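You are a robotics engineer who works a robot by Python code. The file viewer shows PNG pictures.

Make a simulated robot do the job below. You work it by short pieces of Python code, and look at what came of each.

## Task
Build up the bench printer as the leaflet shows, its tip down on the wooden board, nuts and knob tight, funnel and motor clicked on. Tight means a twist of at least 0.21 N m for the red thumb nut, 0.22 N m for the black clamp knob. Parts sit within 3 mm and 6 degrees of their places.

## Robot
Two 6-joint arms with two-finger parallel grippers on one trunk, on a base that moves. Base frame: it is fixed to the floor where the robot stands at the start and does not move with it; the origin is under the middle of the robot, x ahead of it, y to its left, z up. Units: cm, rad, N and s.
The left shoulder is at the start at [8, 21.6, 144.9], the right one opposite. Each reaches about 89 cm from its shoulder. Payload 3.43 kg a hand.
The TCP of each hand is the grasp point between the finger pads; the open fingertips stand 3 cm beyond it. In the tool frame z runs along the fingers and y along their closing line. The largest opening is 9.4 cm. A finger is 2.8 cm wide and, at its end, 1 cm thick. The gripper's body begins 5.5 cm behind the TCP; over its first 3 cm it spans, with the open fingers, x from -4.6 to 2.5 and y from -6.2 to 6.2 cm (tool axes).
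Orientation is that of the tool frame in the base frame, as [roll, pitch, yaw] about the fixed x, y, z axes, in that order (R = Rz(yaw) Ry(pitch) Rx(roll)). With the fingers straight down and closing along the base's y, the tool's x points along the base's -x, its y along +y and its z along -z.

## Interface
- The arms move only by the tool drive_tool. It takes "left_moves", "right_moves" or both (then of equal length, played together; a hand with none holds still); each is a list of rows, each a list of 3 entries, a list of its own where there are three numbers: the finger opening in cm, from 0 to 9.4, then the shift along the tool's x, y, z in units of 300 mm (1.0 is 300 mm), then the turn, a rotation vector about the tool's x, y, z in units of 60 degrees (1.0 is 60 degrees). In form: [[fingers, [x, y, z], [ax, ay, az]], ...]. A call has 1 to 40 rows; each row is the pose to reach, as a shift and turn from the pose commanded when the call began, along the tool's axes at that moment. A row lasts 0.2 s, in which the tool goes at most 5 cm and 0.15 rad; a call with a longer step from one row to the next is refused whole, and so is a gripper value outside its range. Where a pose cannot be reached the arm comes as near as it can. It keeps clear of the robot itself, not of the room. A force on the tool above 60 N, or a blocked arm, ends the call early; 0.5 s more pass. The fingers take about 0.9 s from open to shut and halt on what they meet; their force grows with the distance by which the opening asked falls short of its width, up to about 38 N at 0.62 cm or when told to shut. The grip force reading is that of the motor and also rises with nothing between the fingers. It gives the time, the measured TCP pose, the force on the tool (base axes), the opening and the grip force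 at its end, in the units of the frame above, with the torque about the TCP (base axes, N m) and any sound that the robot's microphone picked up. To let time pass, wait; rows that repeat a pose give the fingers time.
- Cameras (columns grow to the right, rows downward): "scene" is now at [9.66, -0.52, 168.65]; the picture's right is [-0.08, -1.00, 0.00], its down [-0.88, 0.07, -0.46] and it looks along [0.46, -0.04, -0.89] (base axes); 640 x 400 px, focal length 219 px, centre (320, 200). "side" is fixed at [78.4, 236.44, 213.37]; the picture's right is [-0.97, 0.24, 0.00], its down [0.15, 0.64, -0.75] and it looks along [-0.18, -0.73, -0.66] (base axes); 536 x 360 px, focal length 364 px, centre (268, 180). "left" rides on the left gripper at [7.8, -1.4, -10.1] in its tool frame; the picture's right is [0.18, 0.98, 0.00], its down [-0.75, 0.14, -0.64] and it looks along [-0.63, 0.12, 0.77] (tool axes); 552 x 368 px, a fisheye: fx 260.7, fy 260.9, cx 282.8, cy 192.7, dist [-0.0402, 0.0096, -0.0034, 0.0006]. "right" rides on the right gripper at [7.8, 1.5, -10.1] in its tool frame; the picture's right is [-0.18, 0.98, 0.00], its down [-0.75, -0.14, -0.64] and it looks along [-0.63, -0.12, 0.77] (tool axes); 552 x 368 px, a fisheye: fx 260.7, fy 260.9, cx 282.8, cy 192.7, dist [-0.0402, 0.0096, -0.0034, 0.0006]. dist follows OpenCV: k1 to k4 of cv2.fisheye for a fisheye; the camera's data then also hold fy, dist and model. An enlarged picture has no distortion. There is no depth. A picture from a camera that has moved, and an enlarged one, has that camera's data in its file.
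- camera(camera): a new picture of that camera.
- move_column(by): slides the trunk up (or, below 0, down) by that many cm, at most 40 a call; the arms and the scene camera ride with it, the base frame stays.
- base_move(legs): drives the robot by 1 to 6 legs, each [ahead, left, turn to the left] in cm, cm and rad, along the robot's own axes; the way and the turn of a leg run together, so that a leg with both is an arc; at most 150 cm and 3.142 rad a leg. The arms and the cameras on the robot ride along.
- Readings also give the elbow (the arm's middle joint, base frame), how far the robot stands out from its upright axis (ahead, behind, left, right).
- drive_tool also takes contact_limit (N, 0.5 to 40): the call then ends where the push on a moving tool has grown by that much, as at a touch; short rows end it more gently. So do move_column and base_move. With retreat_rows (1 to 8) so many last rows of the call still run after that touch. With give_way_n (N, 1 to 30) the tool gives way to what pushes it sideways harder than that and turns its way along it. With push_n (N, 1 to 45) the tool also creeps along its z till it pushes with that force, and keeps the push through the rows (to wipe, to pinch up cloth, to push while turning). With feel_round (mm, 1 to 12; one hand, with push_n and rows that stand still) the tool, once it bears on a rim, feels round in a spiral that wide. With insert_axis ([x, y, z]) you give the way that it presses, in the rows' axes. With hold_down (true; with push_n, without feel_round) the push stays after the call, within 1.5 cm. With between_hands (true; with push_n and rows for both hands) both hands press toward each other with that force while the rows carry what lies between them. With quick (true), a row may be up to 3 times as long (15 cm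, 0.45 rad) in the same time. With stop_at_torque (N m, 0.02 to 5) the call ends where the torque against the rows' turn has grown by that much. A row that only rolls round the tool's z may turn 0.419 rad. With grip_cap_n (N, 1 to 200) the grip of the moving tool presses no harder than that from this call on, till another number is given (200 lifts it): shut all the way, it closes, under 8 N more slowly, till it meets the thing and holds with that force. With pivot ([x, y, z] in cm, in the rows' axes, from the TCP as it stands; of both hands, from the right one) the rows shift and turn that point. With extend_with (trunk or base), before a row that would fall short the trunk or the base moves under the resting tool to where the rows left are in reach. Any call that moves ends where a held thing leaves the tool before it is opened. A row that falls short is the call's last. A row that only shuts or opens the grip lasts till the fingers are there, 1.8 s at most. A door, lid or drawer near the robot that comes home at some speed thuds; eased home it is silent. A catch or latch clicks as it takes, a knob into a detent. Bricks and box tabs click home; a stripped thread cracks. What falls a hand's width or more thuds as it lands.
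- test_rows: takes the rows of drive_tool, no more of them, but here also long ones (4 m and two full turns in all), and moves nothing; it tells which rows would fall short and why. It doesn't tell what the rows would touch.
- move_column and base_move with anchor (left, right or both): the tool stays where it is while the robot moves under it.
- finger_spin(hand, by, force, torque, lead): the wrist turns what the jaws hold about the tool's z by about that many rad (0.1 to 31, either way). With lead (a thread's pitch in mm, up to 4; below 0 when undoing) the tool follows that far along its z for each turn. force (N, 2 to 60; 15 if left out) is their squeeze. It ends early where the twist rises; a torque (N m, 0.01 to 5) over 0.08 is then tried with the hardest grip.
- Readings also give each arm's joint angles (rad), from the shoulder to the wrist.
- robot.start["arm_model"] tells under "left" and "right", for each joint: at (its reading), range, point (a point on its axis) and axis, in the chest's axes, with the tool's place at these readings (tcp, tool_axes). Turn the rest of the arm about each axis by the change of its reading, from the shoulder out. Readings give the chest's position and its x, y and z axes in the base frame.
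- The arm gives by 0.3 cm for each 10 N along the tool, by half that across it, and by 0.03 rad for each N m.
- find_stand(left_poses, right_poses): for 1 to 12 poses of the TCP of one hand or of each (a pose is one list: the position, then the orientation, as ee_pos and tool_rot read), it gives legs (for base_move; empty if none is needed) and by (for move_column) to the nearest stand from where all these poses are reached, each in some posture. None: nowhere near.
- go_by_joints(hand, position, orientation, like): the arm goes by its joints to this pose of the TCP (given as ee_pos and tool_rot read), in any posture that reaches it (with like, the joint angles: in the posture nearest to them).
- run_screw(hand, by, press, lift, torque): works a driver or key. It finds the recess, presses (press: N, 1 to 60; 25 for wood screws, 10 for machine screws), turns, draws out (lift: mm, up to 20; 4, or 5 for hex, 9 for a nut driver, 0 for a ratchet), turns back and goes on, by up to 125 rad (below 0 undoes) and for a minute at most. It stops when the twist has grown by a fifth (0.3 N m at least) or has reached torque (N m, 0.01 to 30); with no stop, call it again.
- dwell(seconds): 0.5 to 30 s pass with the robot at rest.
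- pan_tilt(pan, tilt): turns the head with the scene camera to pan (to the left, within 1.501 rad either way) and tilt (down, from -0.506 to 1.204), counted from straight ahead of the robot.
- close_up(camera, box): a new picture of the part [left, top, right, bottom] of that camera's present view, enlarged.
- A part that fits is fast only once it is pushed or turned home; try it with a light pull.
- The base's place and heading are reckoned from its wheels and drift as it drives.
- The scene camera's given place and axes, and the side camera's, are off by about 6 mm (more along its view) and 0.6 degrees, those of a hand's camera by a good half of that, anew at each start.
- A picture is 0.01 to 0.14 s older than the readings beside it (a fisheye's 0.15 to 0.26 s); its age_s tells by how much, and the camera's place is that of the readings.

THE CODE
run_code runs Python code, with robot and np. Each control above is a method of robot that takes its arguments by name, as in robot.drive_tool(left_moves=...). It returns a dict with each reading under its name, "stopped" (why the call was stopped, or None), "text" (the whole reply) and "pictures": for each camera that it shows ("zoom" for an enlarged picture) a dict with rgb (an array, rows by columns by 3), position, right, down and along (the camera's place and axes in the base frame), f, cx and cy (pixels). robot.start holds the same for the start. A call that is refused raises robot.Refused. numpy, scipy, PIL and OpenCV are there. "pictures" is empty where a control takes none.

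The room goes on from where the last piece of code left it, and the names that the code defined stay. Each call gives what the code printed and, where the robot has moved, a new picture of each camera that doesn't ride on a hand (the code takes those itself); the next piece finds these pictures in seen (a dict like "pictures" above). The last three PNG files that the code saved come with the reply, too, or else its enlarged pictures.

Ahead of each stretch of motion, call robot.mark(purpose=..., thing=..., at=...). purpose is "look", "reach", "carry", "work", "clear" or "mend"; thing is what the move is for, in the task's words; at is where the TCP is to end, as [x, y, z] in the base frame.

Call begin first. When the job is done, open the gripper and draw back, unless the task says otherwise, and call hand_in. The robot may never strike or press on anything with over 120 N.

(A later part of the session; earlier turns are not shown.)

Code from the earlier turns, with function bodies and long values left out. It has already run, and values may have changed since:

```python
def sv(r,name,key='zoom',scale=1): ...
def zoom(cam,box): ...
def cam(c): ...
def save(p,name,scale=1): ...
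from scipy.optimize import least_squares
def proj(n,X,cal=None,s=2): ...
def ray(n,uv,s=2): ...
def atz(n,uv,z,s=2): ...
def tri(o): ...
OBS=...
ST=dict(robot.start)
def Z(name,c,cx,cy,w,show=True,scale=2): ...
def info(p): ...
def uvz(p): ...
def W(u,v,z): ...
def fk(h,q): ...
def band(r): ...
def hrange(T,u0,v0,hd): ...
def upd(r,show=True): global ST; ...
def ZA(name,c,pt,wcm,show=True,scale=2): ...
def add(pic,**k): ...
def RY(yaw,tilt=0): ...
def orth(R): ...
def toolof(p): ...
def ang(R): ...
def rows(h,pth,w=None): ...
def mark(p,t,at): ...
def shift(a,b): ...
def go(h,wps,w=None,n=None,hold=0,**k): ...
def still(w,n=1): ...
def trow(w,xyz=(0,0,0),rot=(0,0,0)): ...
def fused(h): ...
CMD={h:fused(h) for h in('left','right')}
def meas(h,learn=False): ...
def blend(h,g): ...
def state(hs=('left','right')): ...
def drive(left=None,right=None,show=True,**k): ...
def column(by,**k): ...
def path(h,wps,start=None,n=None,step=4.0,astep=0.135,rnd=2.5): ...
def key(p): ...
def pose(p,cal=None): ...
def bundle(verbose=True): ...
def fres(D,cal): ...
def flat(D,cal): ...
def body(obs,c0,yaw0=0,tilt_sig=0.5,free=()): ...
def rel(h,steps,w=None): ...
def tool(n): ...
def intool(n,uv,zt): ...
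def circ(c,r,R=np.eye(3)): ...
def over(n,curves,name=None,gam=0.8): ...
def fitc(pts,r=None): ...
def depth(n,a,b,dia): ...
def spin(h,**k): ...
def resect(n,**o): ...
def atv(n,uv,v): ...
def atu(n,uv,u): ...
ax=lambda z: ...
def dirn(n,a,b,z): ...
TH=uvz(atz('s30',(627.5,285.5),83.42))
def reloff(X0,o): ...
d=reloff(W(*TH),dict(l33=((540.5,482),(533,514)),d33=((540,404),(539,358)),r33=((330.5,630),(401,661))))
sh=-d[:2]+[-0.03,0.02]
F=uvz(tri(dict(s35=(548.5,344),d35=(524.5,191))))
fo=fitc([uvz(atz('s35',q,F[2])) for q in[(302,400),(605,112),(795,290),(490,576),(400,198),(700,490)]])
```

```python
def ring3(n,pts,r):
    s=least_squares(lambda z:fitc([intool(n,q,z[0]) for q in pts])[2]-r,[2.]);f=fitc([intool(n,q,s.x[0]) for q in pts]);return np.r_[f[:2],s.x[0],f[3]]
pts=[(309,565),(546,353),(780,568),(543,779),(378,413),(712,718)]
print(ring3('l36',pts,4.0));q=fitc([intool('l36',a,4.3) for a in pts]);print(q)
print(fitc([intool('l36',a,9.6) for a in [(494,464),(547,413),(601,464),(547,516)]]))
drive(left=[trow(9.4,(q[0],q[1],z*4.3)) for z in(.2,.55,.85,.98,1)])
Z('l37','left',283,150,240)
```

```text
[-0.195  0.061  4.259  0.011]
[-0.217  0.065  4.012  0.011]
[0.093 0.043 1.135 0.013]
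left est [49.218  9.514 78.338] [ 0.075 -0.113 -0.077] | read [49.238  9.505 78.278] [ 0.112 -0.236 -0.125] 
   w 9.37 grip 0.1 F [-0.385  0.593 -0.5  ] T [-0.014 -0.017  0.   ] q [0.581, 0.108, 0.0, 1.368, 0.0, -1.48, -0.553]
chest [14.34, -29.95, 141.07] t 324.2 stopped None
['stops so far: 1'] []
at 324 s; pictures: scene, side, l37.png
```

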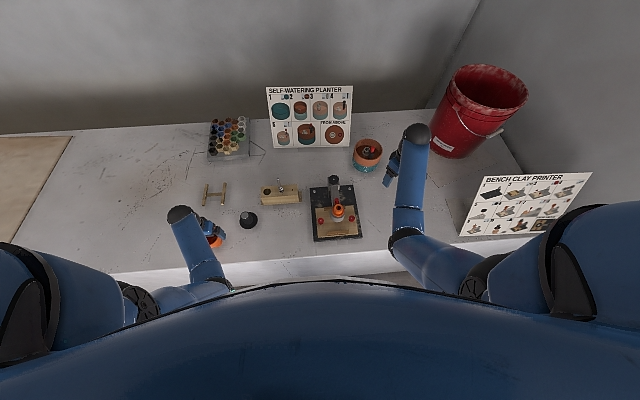

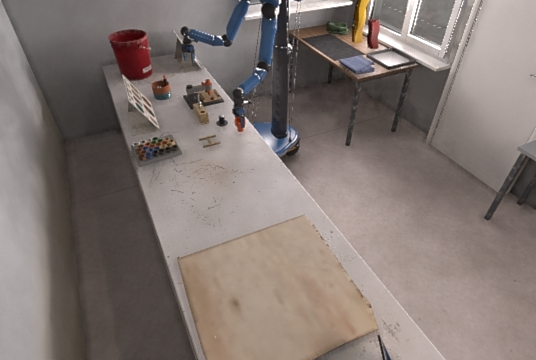

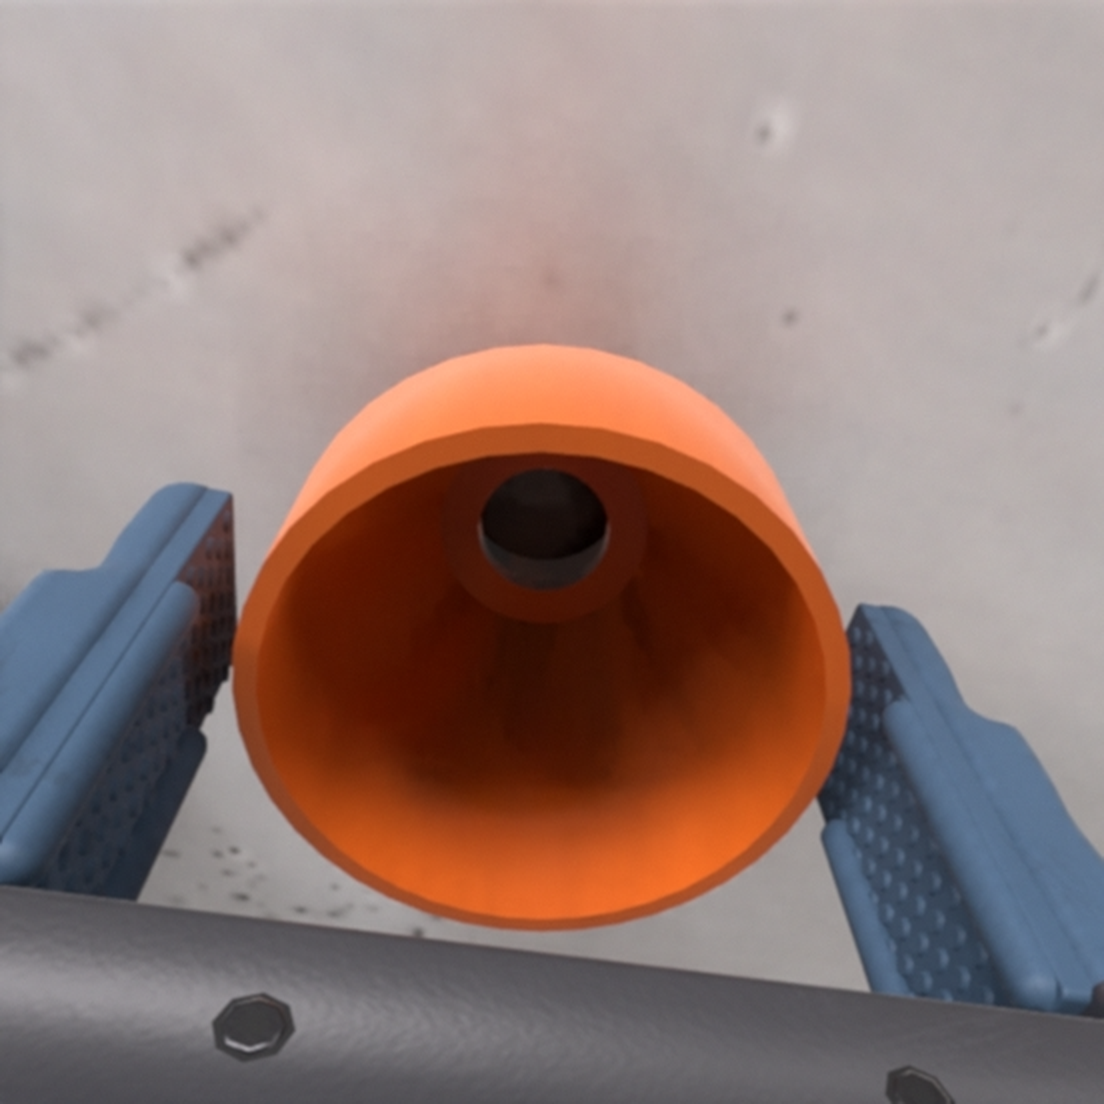

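```python
q=ring3('l37',[(233,680),(545,424),(851,680),(543,932)],4.0);print(q)
drive(left=[trow(8.8,(q[0]*.6,q[1],0)),trow(0,(q[0]*.6,q[1],0))])
Z('l38','left',283,150,240,show=False)
SP=uvz(atz('s36',(685,497),86.0));print(SP)
if 7.6<ST['left_gripper_width']<8.1:
    mark('carry','funnel',(SP[0],SP[1],91.9))
    c=uvz(CMD['left'][0])
    pl=path('left',[((c[0],c[1],84),None),((50,1,89.5),None),((53,-33,95.5),None),((SP[0],SP[1]+1,96),RY(0)),((SP[0],SP[1],95.2),RY(0))],rnd=1.5)
    RL=rows('left',pl);t=robot.test_rows(left_moves=RL)['text'];print(t)
    if t.startswith('every'):
        drive(left=RL)
        Z('l39','left',283,150,240);ZA('d39','side',W(53.4,-44.4,89),20);ZA('r39','right',W(53.4,-44.35,87),9)
```

```text
[ 0.238 -0.034 -0.068  0.009]
left est [49.098  9.469 78.346] [ 0.079 -0.021 -0.089] | read [49.169  9.435 78.368] [ 0.092  0.255 -0.127] 
   w 8.06 grip 37.4 F [ 0.169 -0.649  1.4  ] T [ 0.01  -0.002  0.02 ] q [0.585, 0.101, 0.0, 1.381, 0.003, -1.478, -0.557]
chest [14.32, -29.96, 141.07] t 325.5 stopped None
['stops so far: 1'] []
[ 53.431 -44.417  86.   ]
every row is in reach
left est [ 53.392 -44.405  95.073] [0.029 0.075 0.066] | read [ 53.352 -44.393  94.946] [0.059 0.15  0.132] 
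   w 8.06 grip 38.4 F [ 1.138  0.065 -0.6  ] T [ 0.011 -0.043 -0.01 ] q [-0.709, 0.426, 0.0, 1.443, -0.003, -1.869, 0.738]
chest [14.36, -29.97, 141.07] t 329.7 stopped None
['stops so far: 1'] []
at 330 s; pictures: scene, side, l39.png, d39.png, r39.png
```

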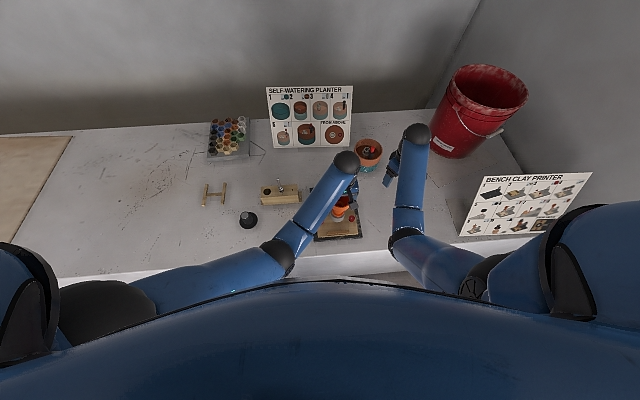

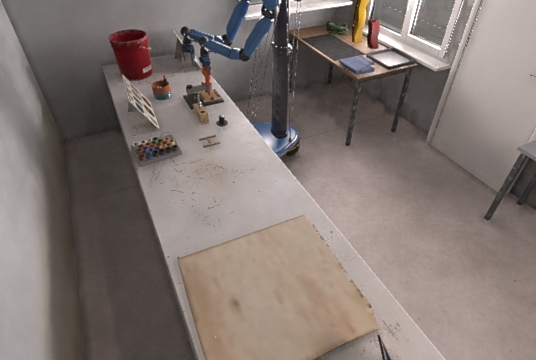

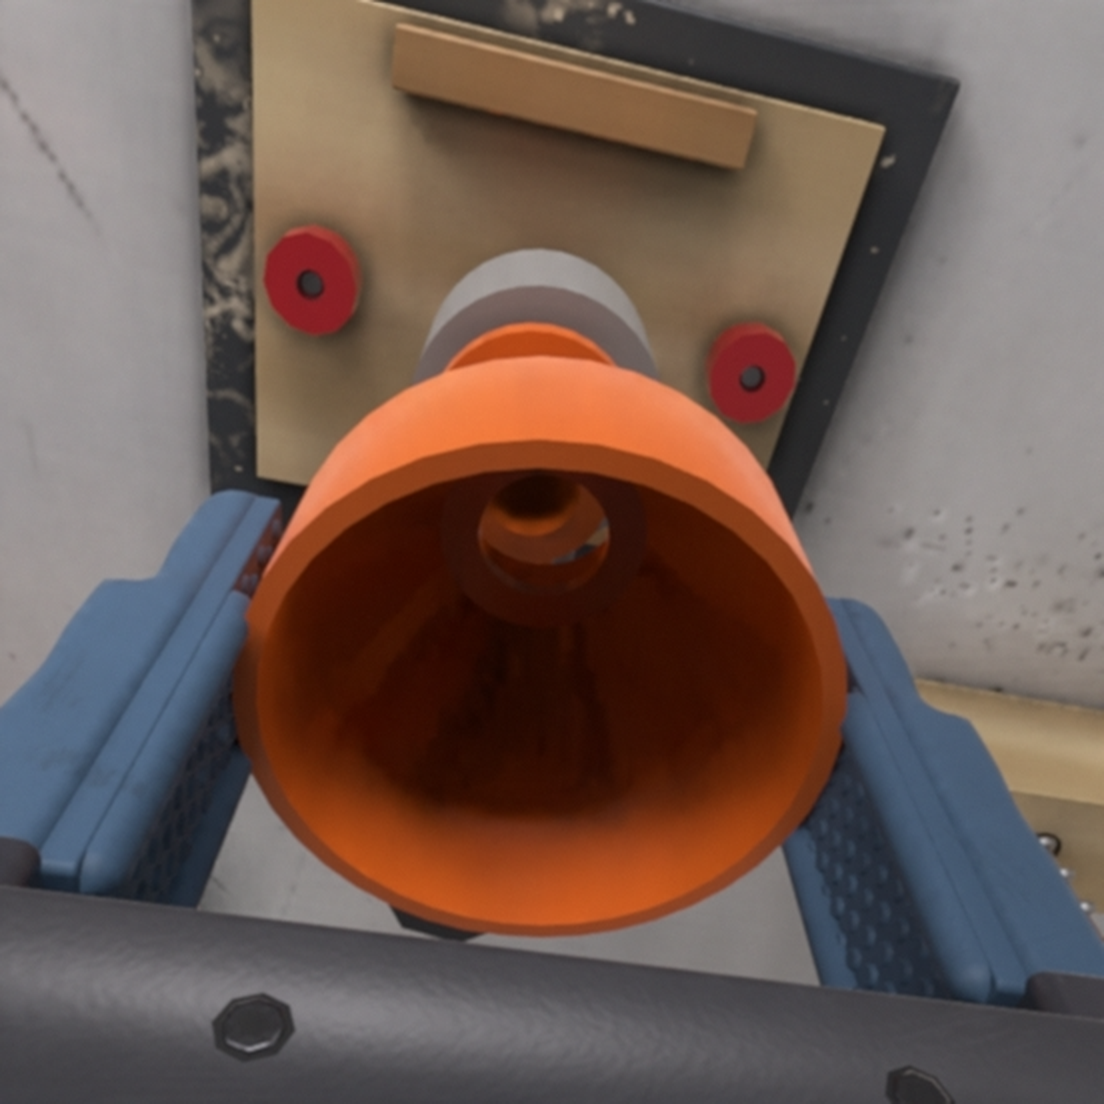

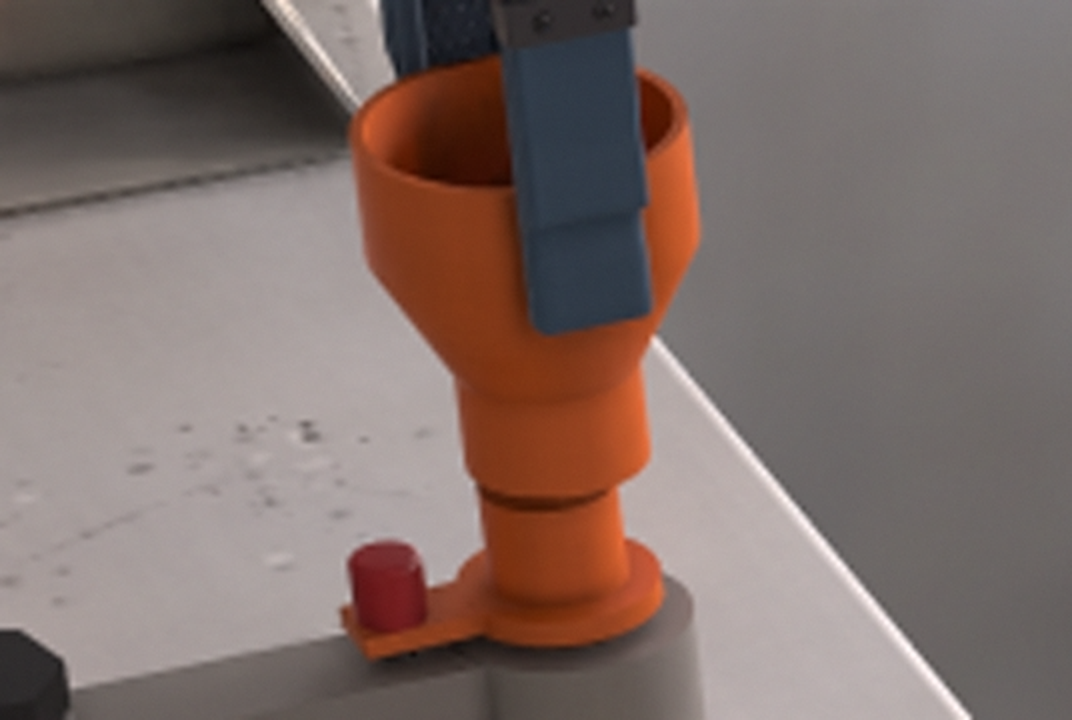

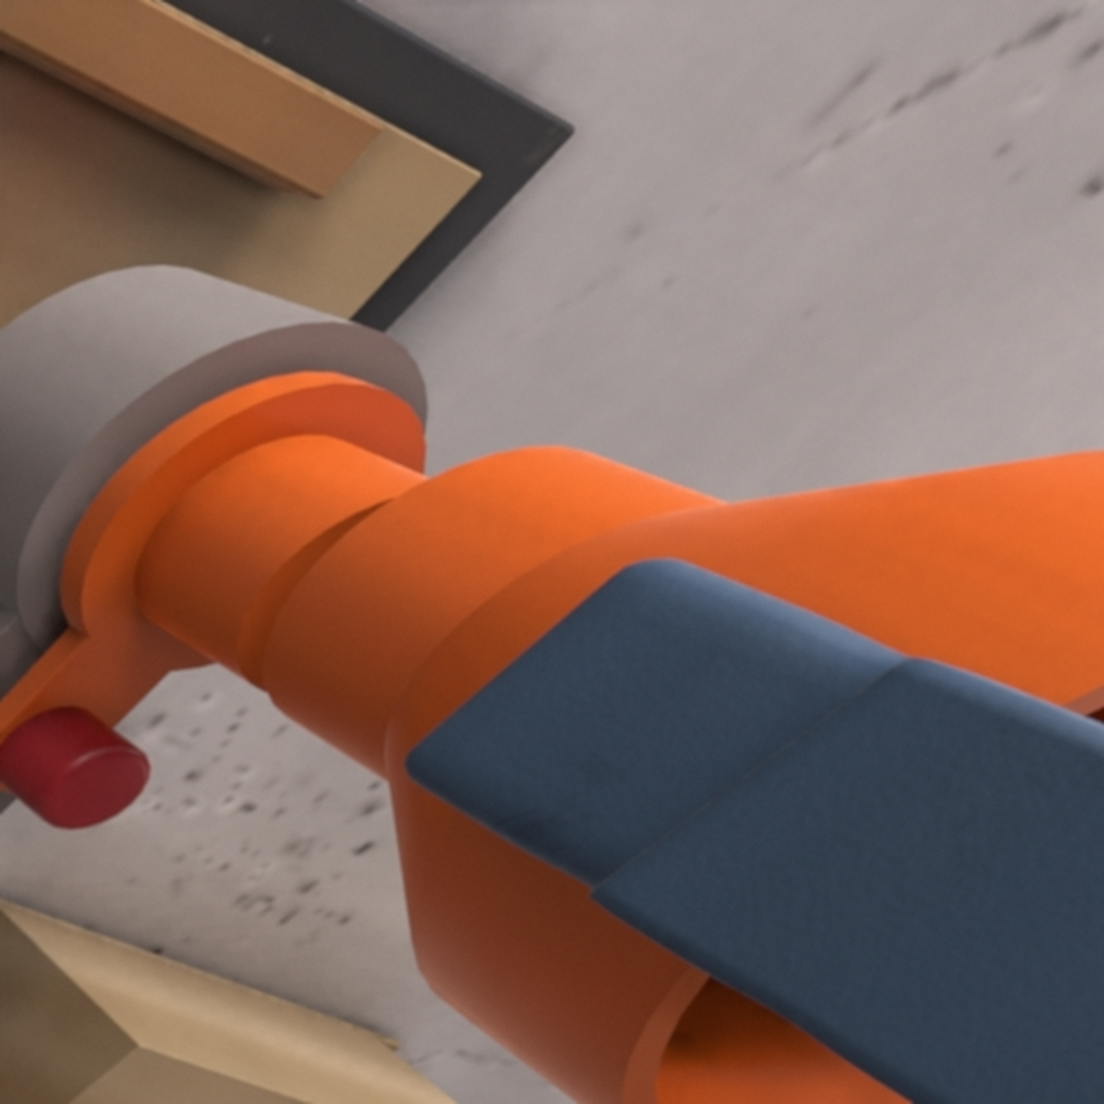

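```python
resect('l39',studL=(751,377),studR=(311,285),sp2=(888,161),sp9=(875,250))
c,R=tool('l39');print('spigot in tool',(W(*SP)-c)@R)
print('rim',ring3('l39',[(233,690),(545,440),(847,700),(543,937),(330,508),(760,520)],4.0),'throat',fitc([intool('l39',a,5.7) for a in [(477,535),(610,535),(543,594),(500,580)]]),fitc([intool('l37',a,5.7) for a in [(476,530),(611,530),(543,589),(545,469)]]))
zt=uvz(c)[2]-86.0;print('bore',fitc([intool('l39',a,zt) for a in [(490,505),(535,537),(580,505)]],1.01),fitc([intool('l39',a,zt) for a in [(485,543),(535,563),(604,522)]],1.69))
def side_off(n,a,b,C):
    "sideways place (across the view) and radius of an upright cylinder from two outline points"
    o=[]
    for q in(a,b):
        c_,d=ray(n,q);d=uvz(d)[:2];d/=np.linalg.norm(d);nn=np.array([-d[1],d[0]]);o.append((uvz(c_)[:2]-C[:2])@nn)
    return round((o[0]+o[1])/2,3),round(abs(o[0]-o[1])/2,3),nn
print(side_off('d39',(463,440),(647,425),SP),side_off('d39',(484,540),(624,530),SP))
print(side_off('r39',(330,743),(650,472),SP),side_off('r39',(200,647),(385,458),SP))
ZA('s39','scene',W(53.4,-44.4,86),14)
```

```text
l39 [-0.114  0.085 -0.018] [0.092 0.179 0.005] res [ 0.2 -0.2  0.2 -0.3  0.1 -0.1 -0.1  0.3]
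  tool [ 53.221 -44.217  94.926] [ 0.056 -0.028  0.3  ]
spigot in tool [-0.215 -0.247  8.925]
rim [ 0.06  -0.029 -0.035  0.012] throat [ 0.323 -0.07   1.199  0.008] [ 0.384 -0.077  1.179  0.033]
bore [-0.242 -0.164  1.01   0.007] [-0.157 -0.183  1.69   0.027]
(np.float64(-0.276), np.float64(2.219), array([ 0.958, -0.287])) (np.float64(0.028), np.float64(1.697), array([ 0.959, -0.284]))
(np.float64(0.426), np.float64(2.231), array([-0.997, -0.071])) (np.float64(0.045), np.float64(1.676), array([-0.999, -0.033]))
at 330 s; pictures: s39.png
```

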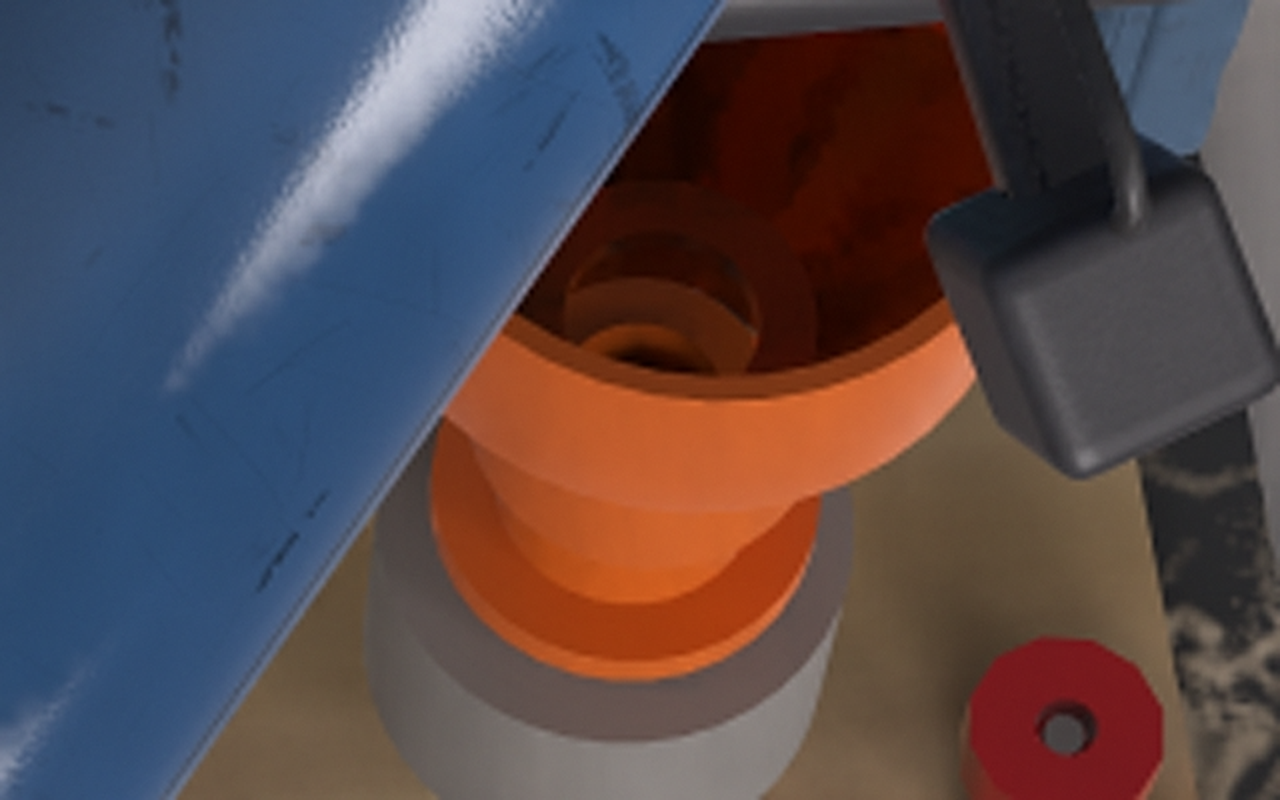

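```python
r=drive(left=rel('left',[(.2,-.1,-.03)]+[(.31,-.15,-z) for z in(.1,.25,.4,.55,.7,.85,1.05,1.3,1.55,1.8,2.0,2.2,2.4,2.6,2.8,3.0,3.2)]),contact_limit=6)
Z('l40','left',283,150,240);ZA('d40','side',W(53.4,-44.4,87),20);ZA('r40','right',W(53.4,-44.35,86),9)
```

```text
left est [ 53.623 -44.622  94.418] [0.083 0.064 0.221] | read [ 53.623 -44.622  94.418] [0.083 0.064 0.221] 
   w 8.06 grip 37.5 F [ 0.098 -0.021  0.8  ] T [0.04  0.043 0.   ] q [-0.709, 0.438, 0.0, 1.407, -0.002, -1.847, 0.737]
chest [14.35, -29.97, 141.06] t 332.1 stopped stopped in row 10 (left hand): the force on the tool changed by as much as was asked; the commanded pose now lies on the row's line, as far along as the tool got
['stops so far: 1', "stopped in row 10 (left hand): the force on the tool changed by as much as was asked; the commanded pose now lies on the row's line, as far along as the tool got"] []
at 332 s; pictures: scene, side, l40.png, d40.png, r40.png
```

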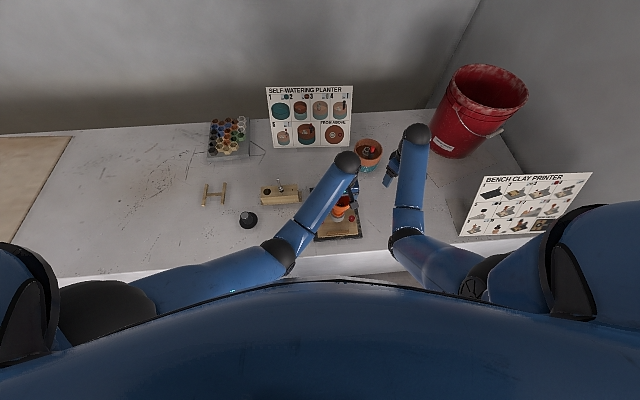

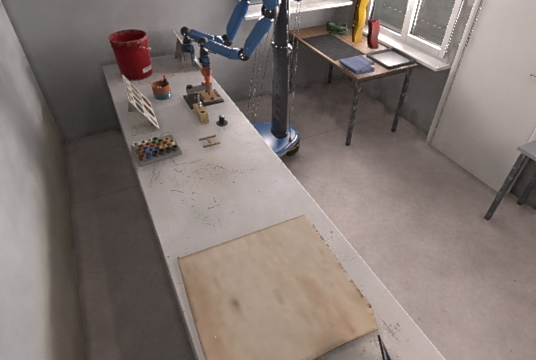

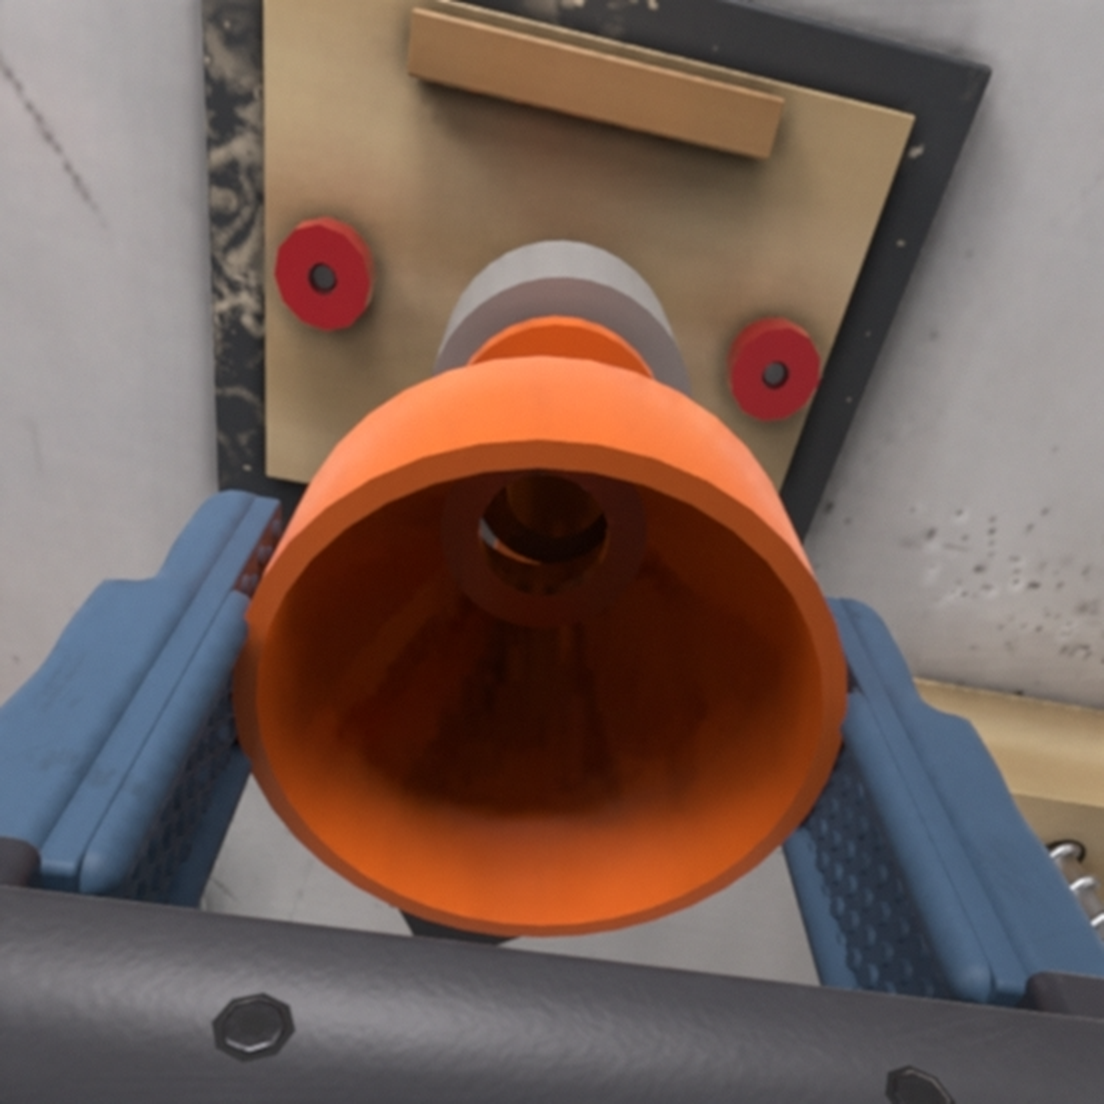

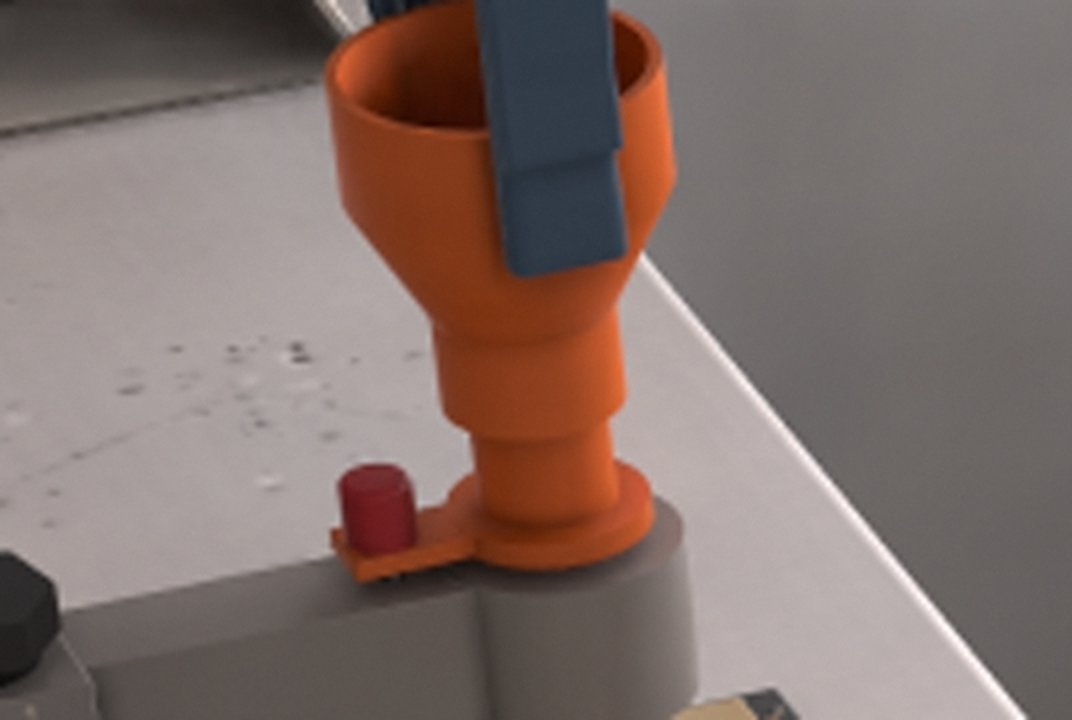

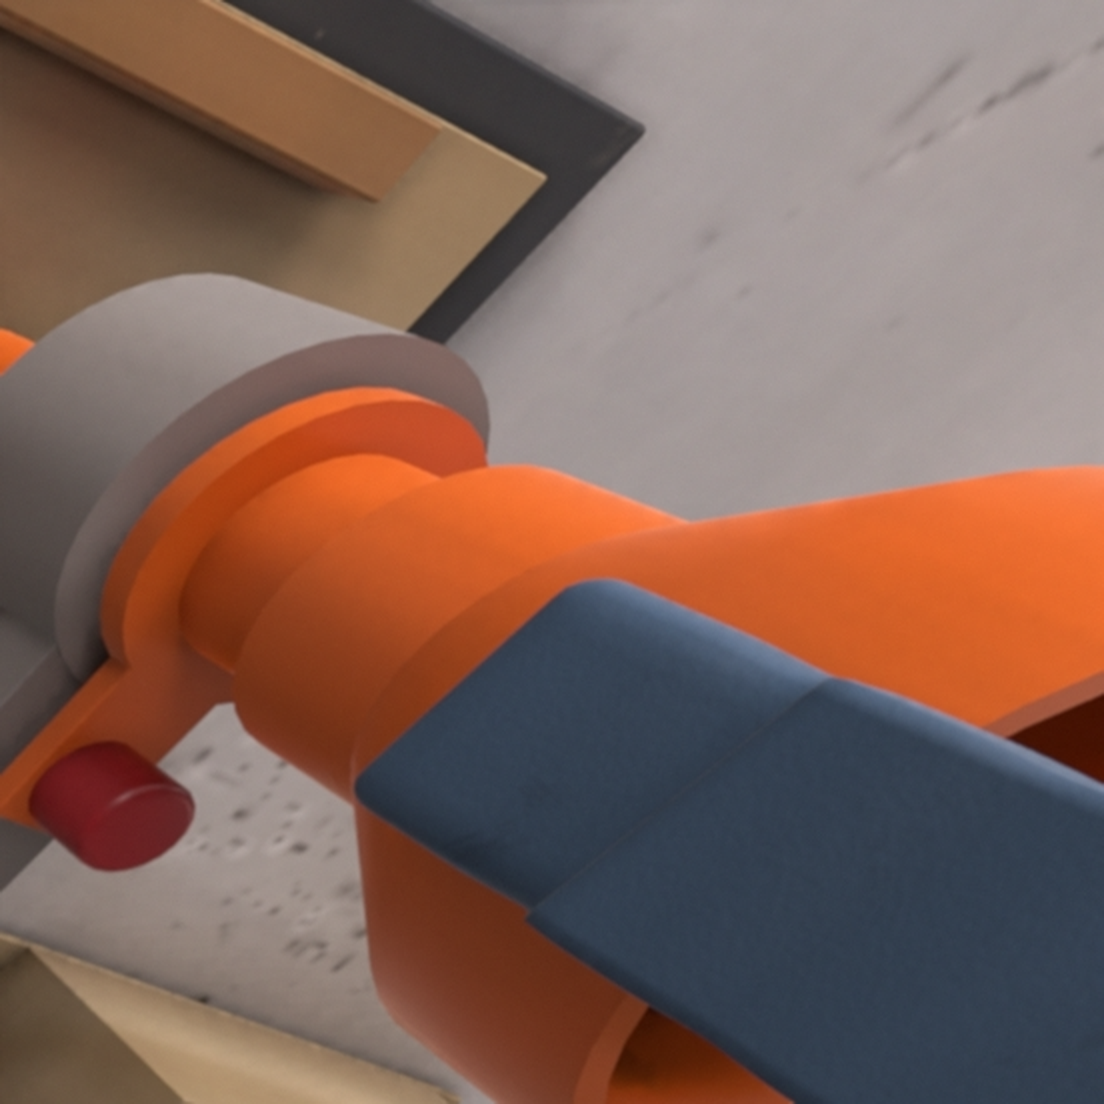

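```python
resect('l40',studL=(775,374),studR=(323,277),sp2=(916,151),sp9=(901,243))
c,R=tool('l40');print('spigot in tool',(W(*SP)-c)@R)
zt=8.42;print('bore',fitc([intool('l40',a,zt) for a in [(505,495),(553,536),(598,503)]],1.01),fitc([intool('l40',a,zt) for a in [(483,520),(510,552),(555,564)]],1.69))
print(side_off('d40',(441,385),(624,372),SP),side_off('d40',(477,470),(615,460),SP))
print(side_off('r40',(300,771),(620,491),SP),side_off('r40',(215,663),(425,468),SP))
ZA('s40','scene',W(53.4,-44.4,86),14,show=False)
over('s40',[circ(W(SP[0],SP[1],83.42),1.69),circ(c+R@np.array([.06,-.03,-.03]),4.0,R),circ(c+R@np.array([.06,-.03,8.38]),2.2,R)])
```

```text
l40 [-0.007 -0.036 -0.129] [-0.075  0.031  0.013] res [-1.3 -1.2  0.7  0.3  0.2  0.1  0.1  0.3]
  tool [ 53.621 -44.648  94.269] [0.113 0.025 0.168]
spigot in tool [0.192 0.207 8.27 ]
bore [0.087 0.152 1.01  0.017] [0.111 0.229 1.69  0.017]
(np.float64(0.099), np.float64(2.207), array([ 0.958, -0.285])) (np.float64(0.012), np.float64(1.673), array([ 0.959, -0.284]))
(np.float64(0.003), np.float64(2.294), array([-0.998, -0.056])) (np.float64(0.02), np.float64(1.718), array([-0.999, -0.033]))
at 332 s; pictures: s40_o.png
```

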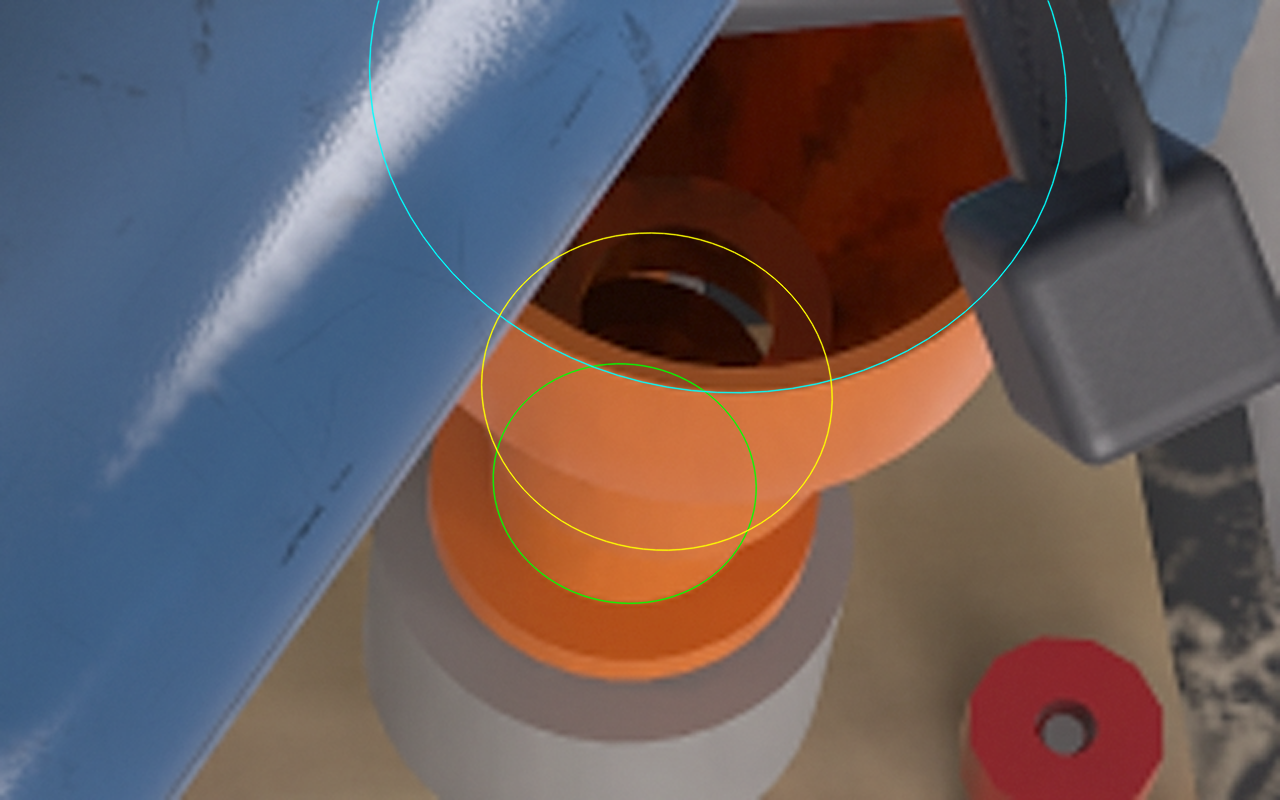

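```python
r=drive(left=rel('left',[(-.02,.1,.06),(-.04,.22,.06),(-.04,.22,0)]+[(-.04,.22,-z) for z in(.1,.22,.36,.55,.8,1.05,1.3,1.5,1.7,1.9,2.1,2.3,2.5)]),contact_limit=6)
Z('l41','left',283,150,240);ZA('d41','side',W(53.4,-44.4,87),20);ZA('r41','right',W(53.4,-44.35,86),9)
```

```text
left est [ 53.556 -44.351  94.28 ] [0.091 0.14  0.191] | read [ 53.556 -44.351  94.28 ] [0.091 0.14  0.191] 
   w 8.06 grip 37.8 F [-0.676 -0.776  1.1  ] T [-0.006  0.022 -0.01 ] q [-0.705, 0.431, 0.0, 1.417, -0.003, -1.848, 0.735]
chest [14.34, -29.96, 141.06] t 334.2 stopped stopped in row 8 (left hand): the force on the tool changed by as much as was asked; the commanded pose now lies on the row's line, as far along as the tool got
['stops so far: 1', "stopped in row 8 (left hand): the force on the tool changed by as much as was asked; the commanded pose now lies on the row's line, as far along as the tool got"] []
at 334 s; pictures: scene, side, l41.png, d41.png, r41.png
```

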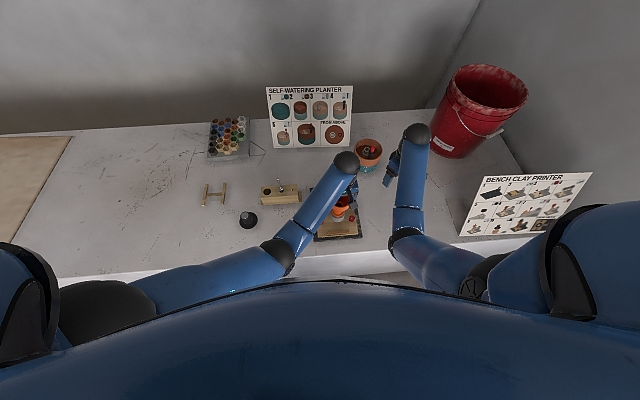

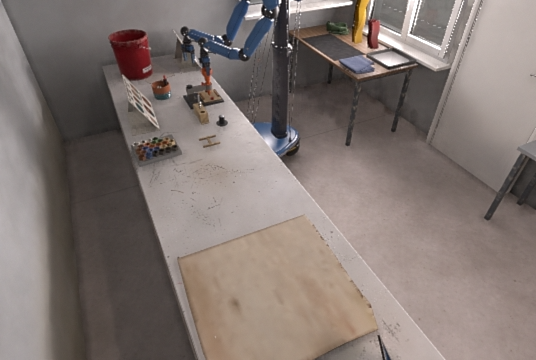

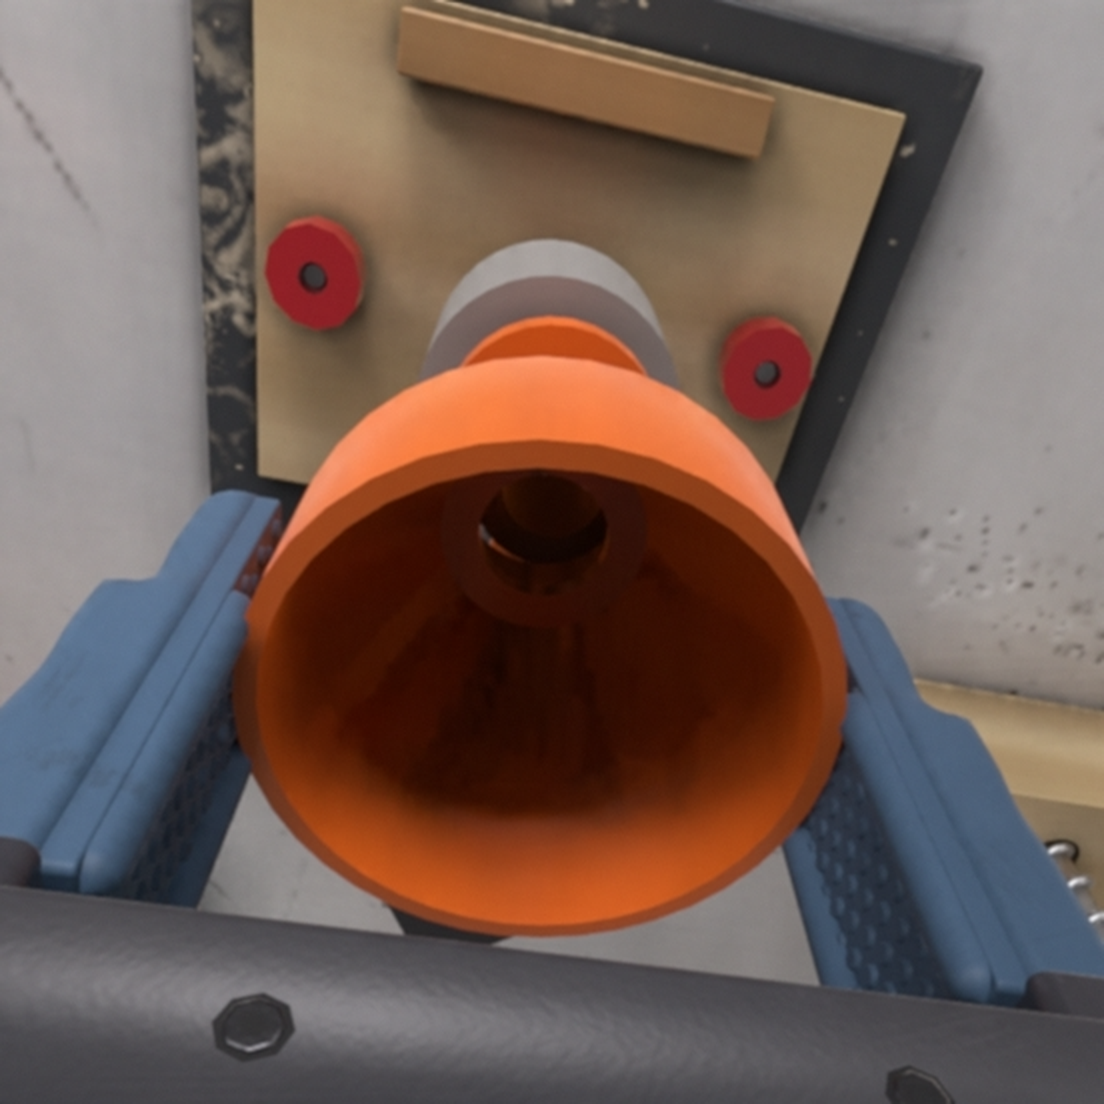

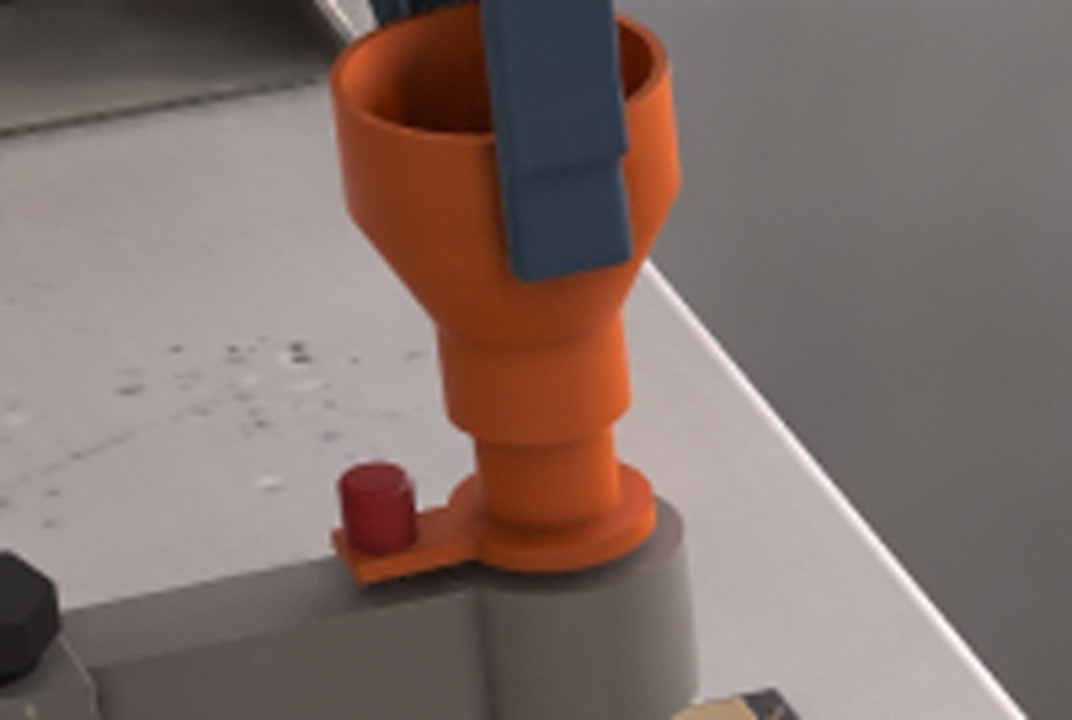

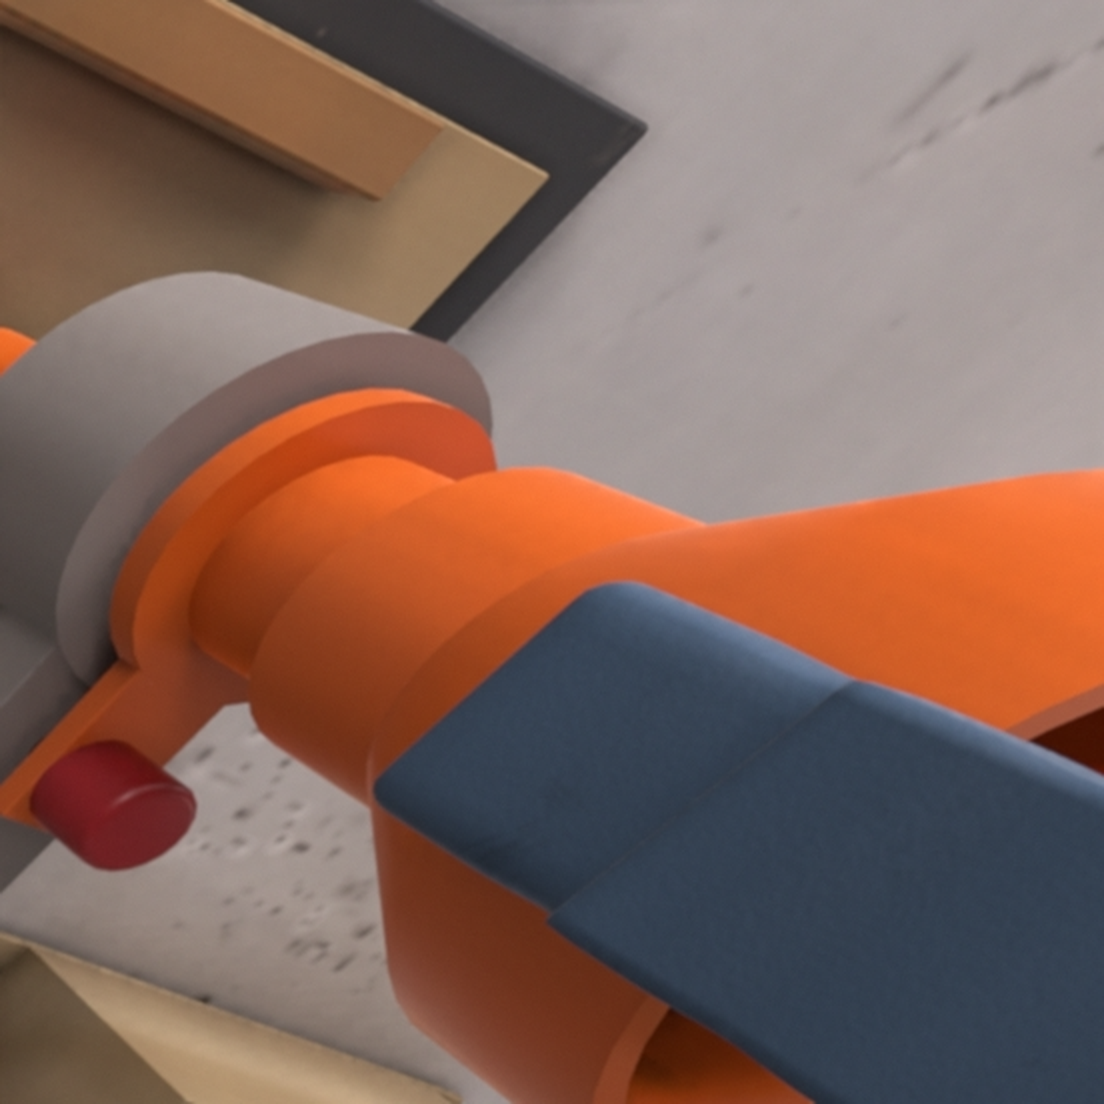

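```python
Z('l41z','left',281,142,50,show=False);over('l41z',[],'l41z',gam=0.45)
ZA('s41','scene',W(53.4,-44.4,86),10,show=False);over('s41',[],'s41',gam=0.55)
print(side_off('d41',(445,385),(629,372),SP),side_off('d41',(479,470),(617,460),SP))
print(side_off('r41',(320,775),(630,491),SP),side_off('r41',(225,665),(435,471),SP))
```

```text
(np.float64(-0.009), np.float64(2.219), array([ 0.958, -0.286])) (np.float64(-0.036), np.float64(1.674), array([ 0.959, -0.284]))
(np.float64(0.067), np.float64(2.264), array([-0.998, -0.057])) (np.float64(0.045), np.float64(1.699), array([-0.999, -0.033]))
at 334 s; pictures: l41z.png, s41.png
```

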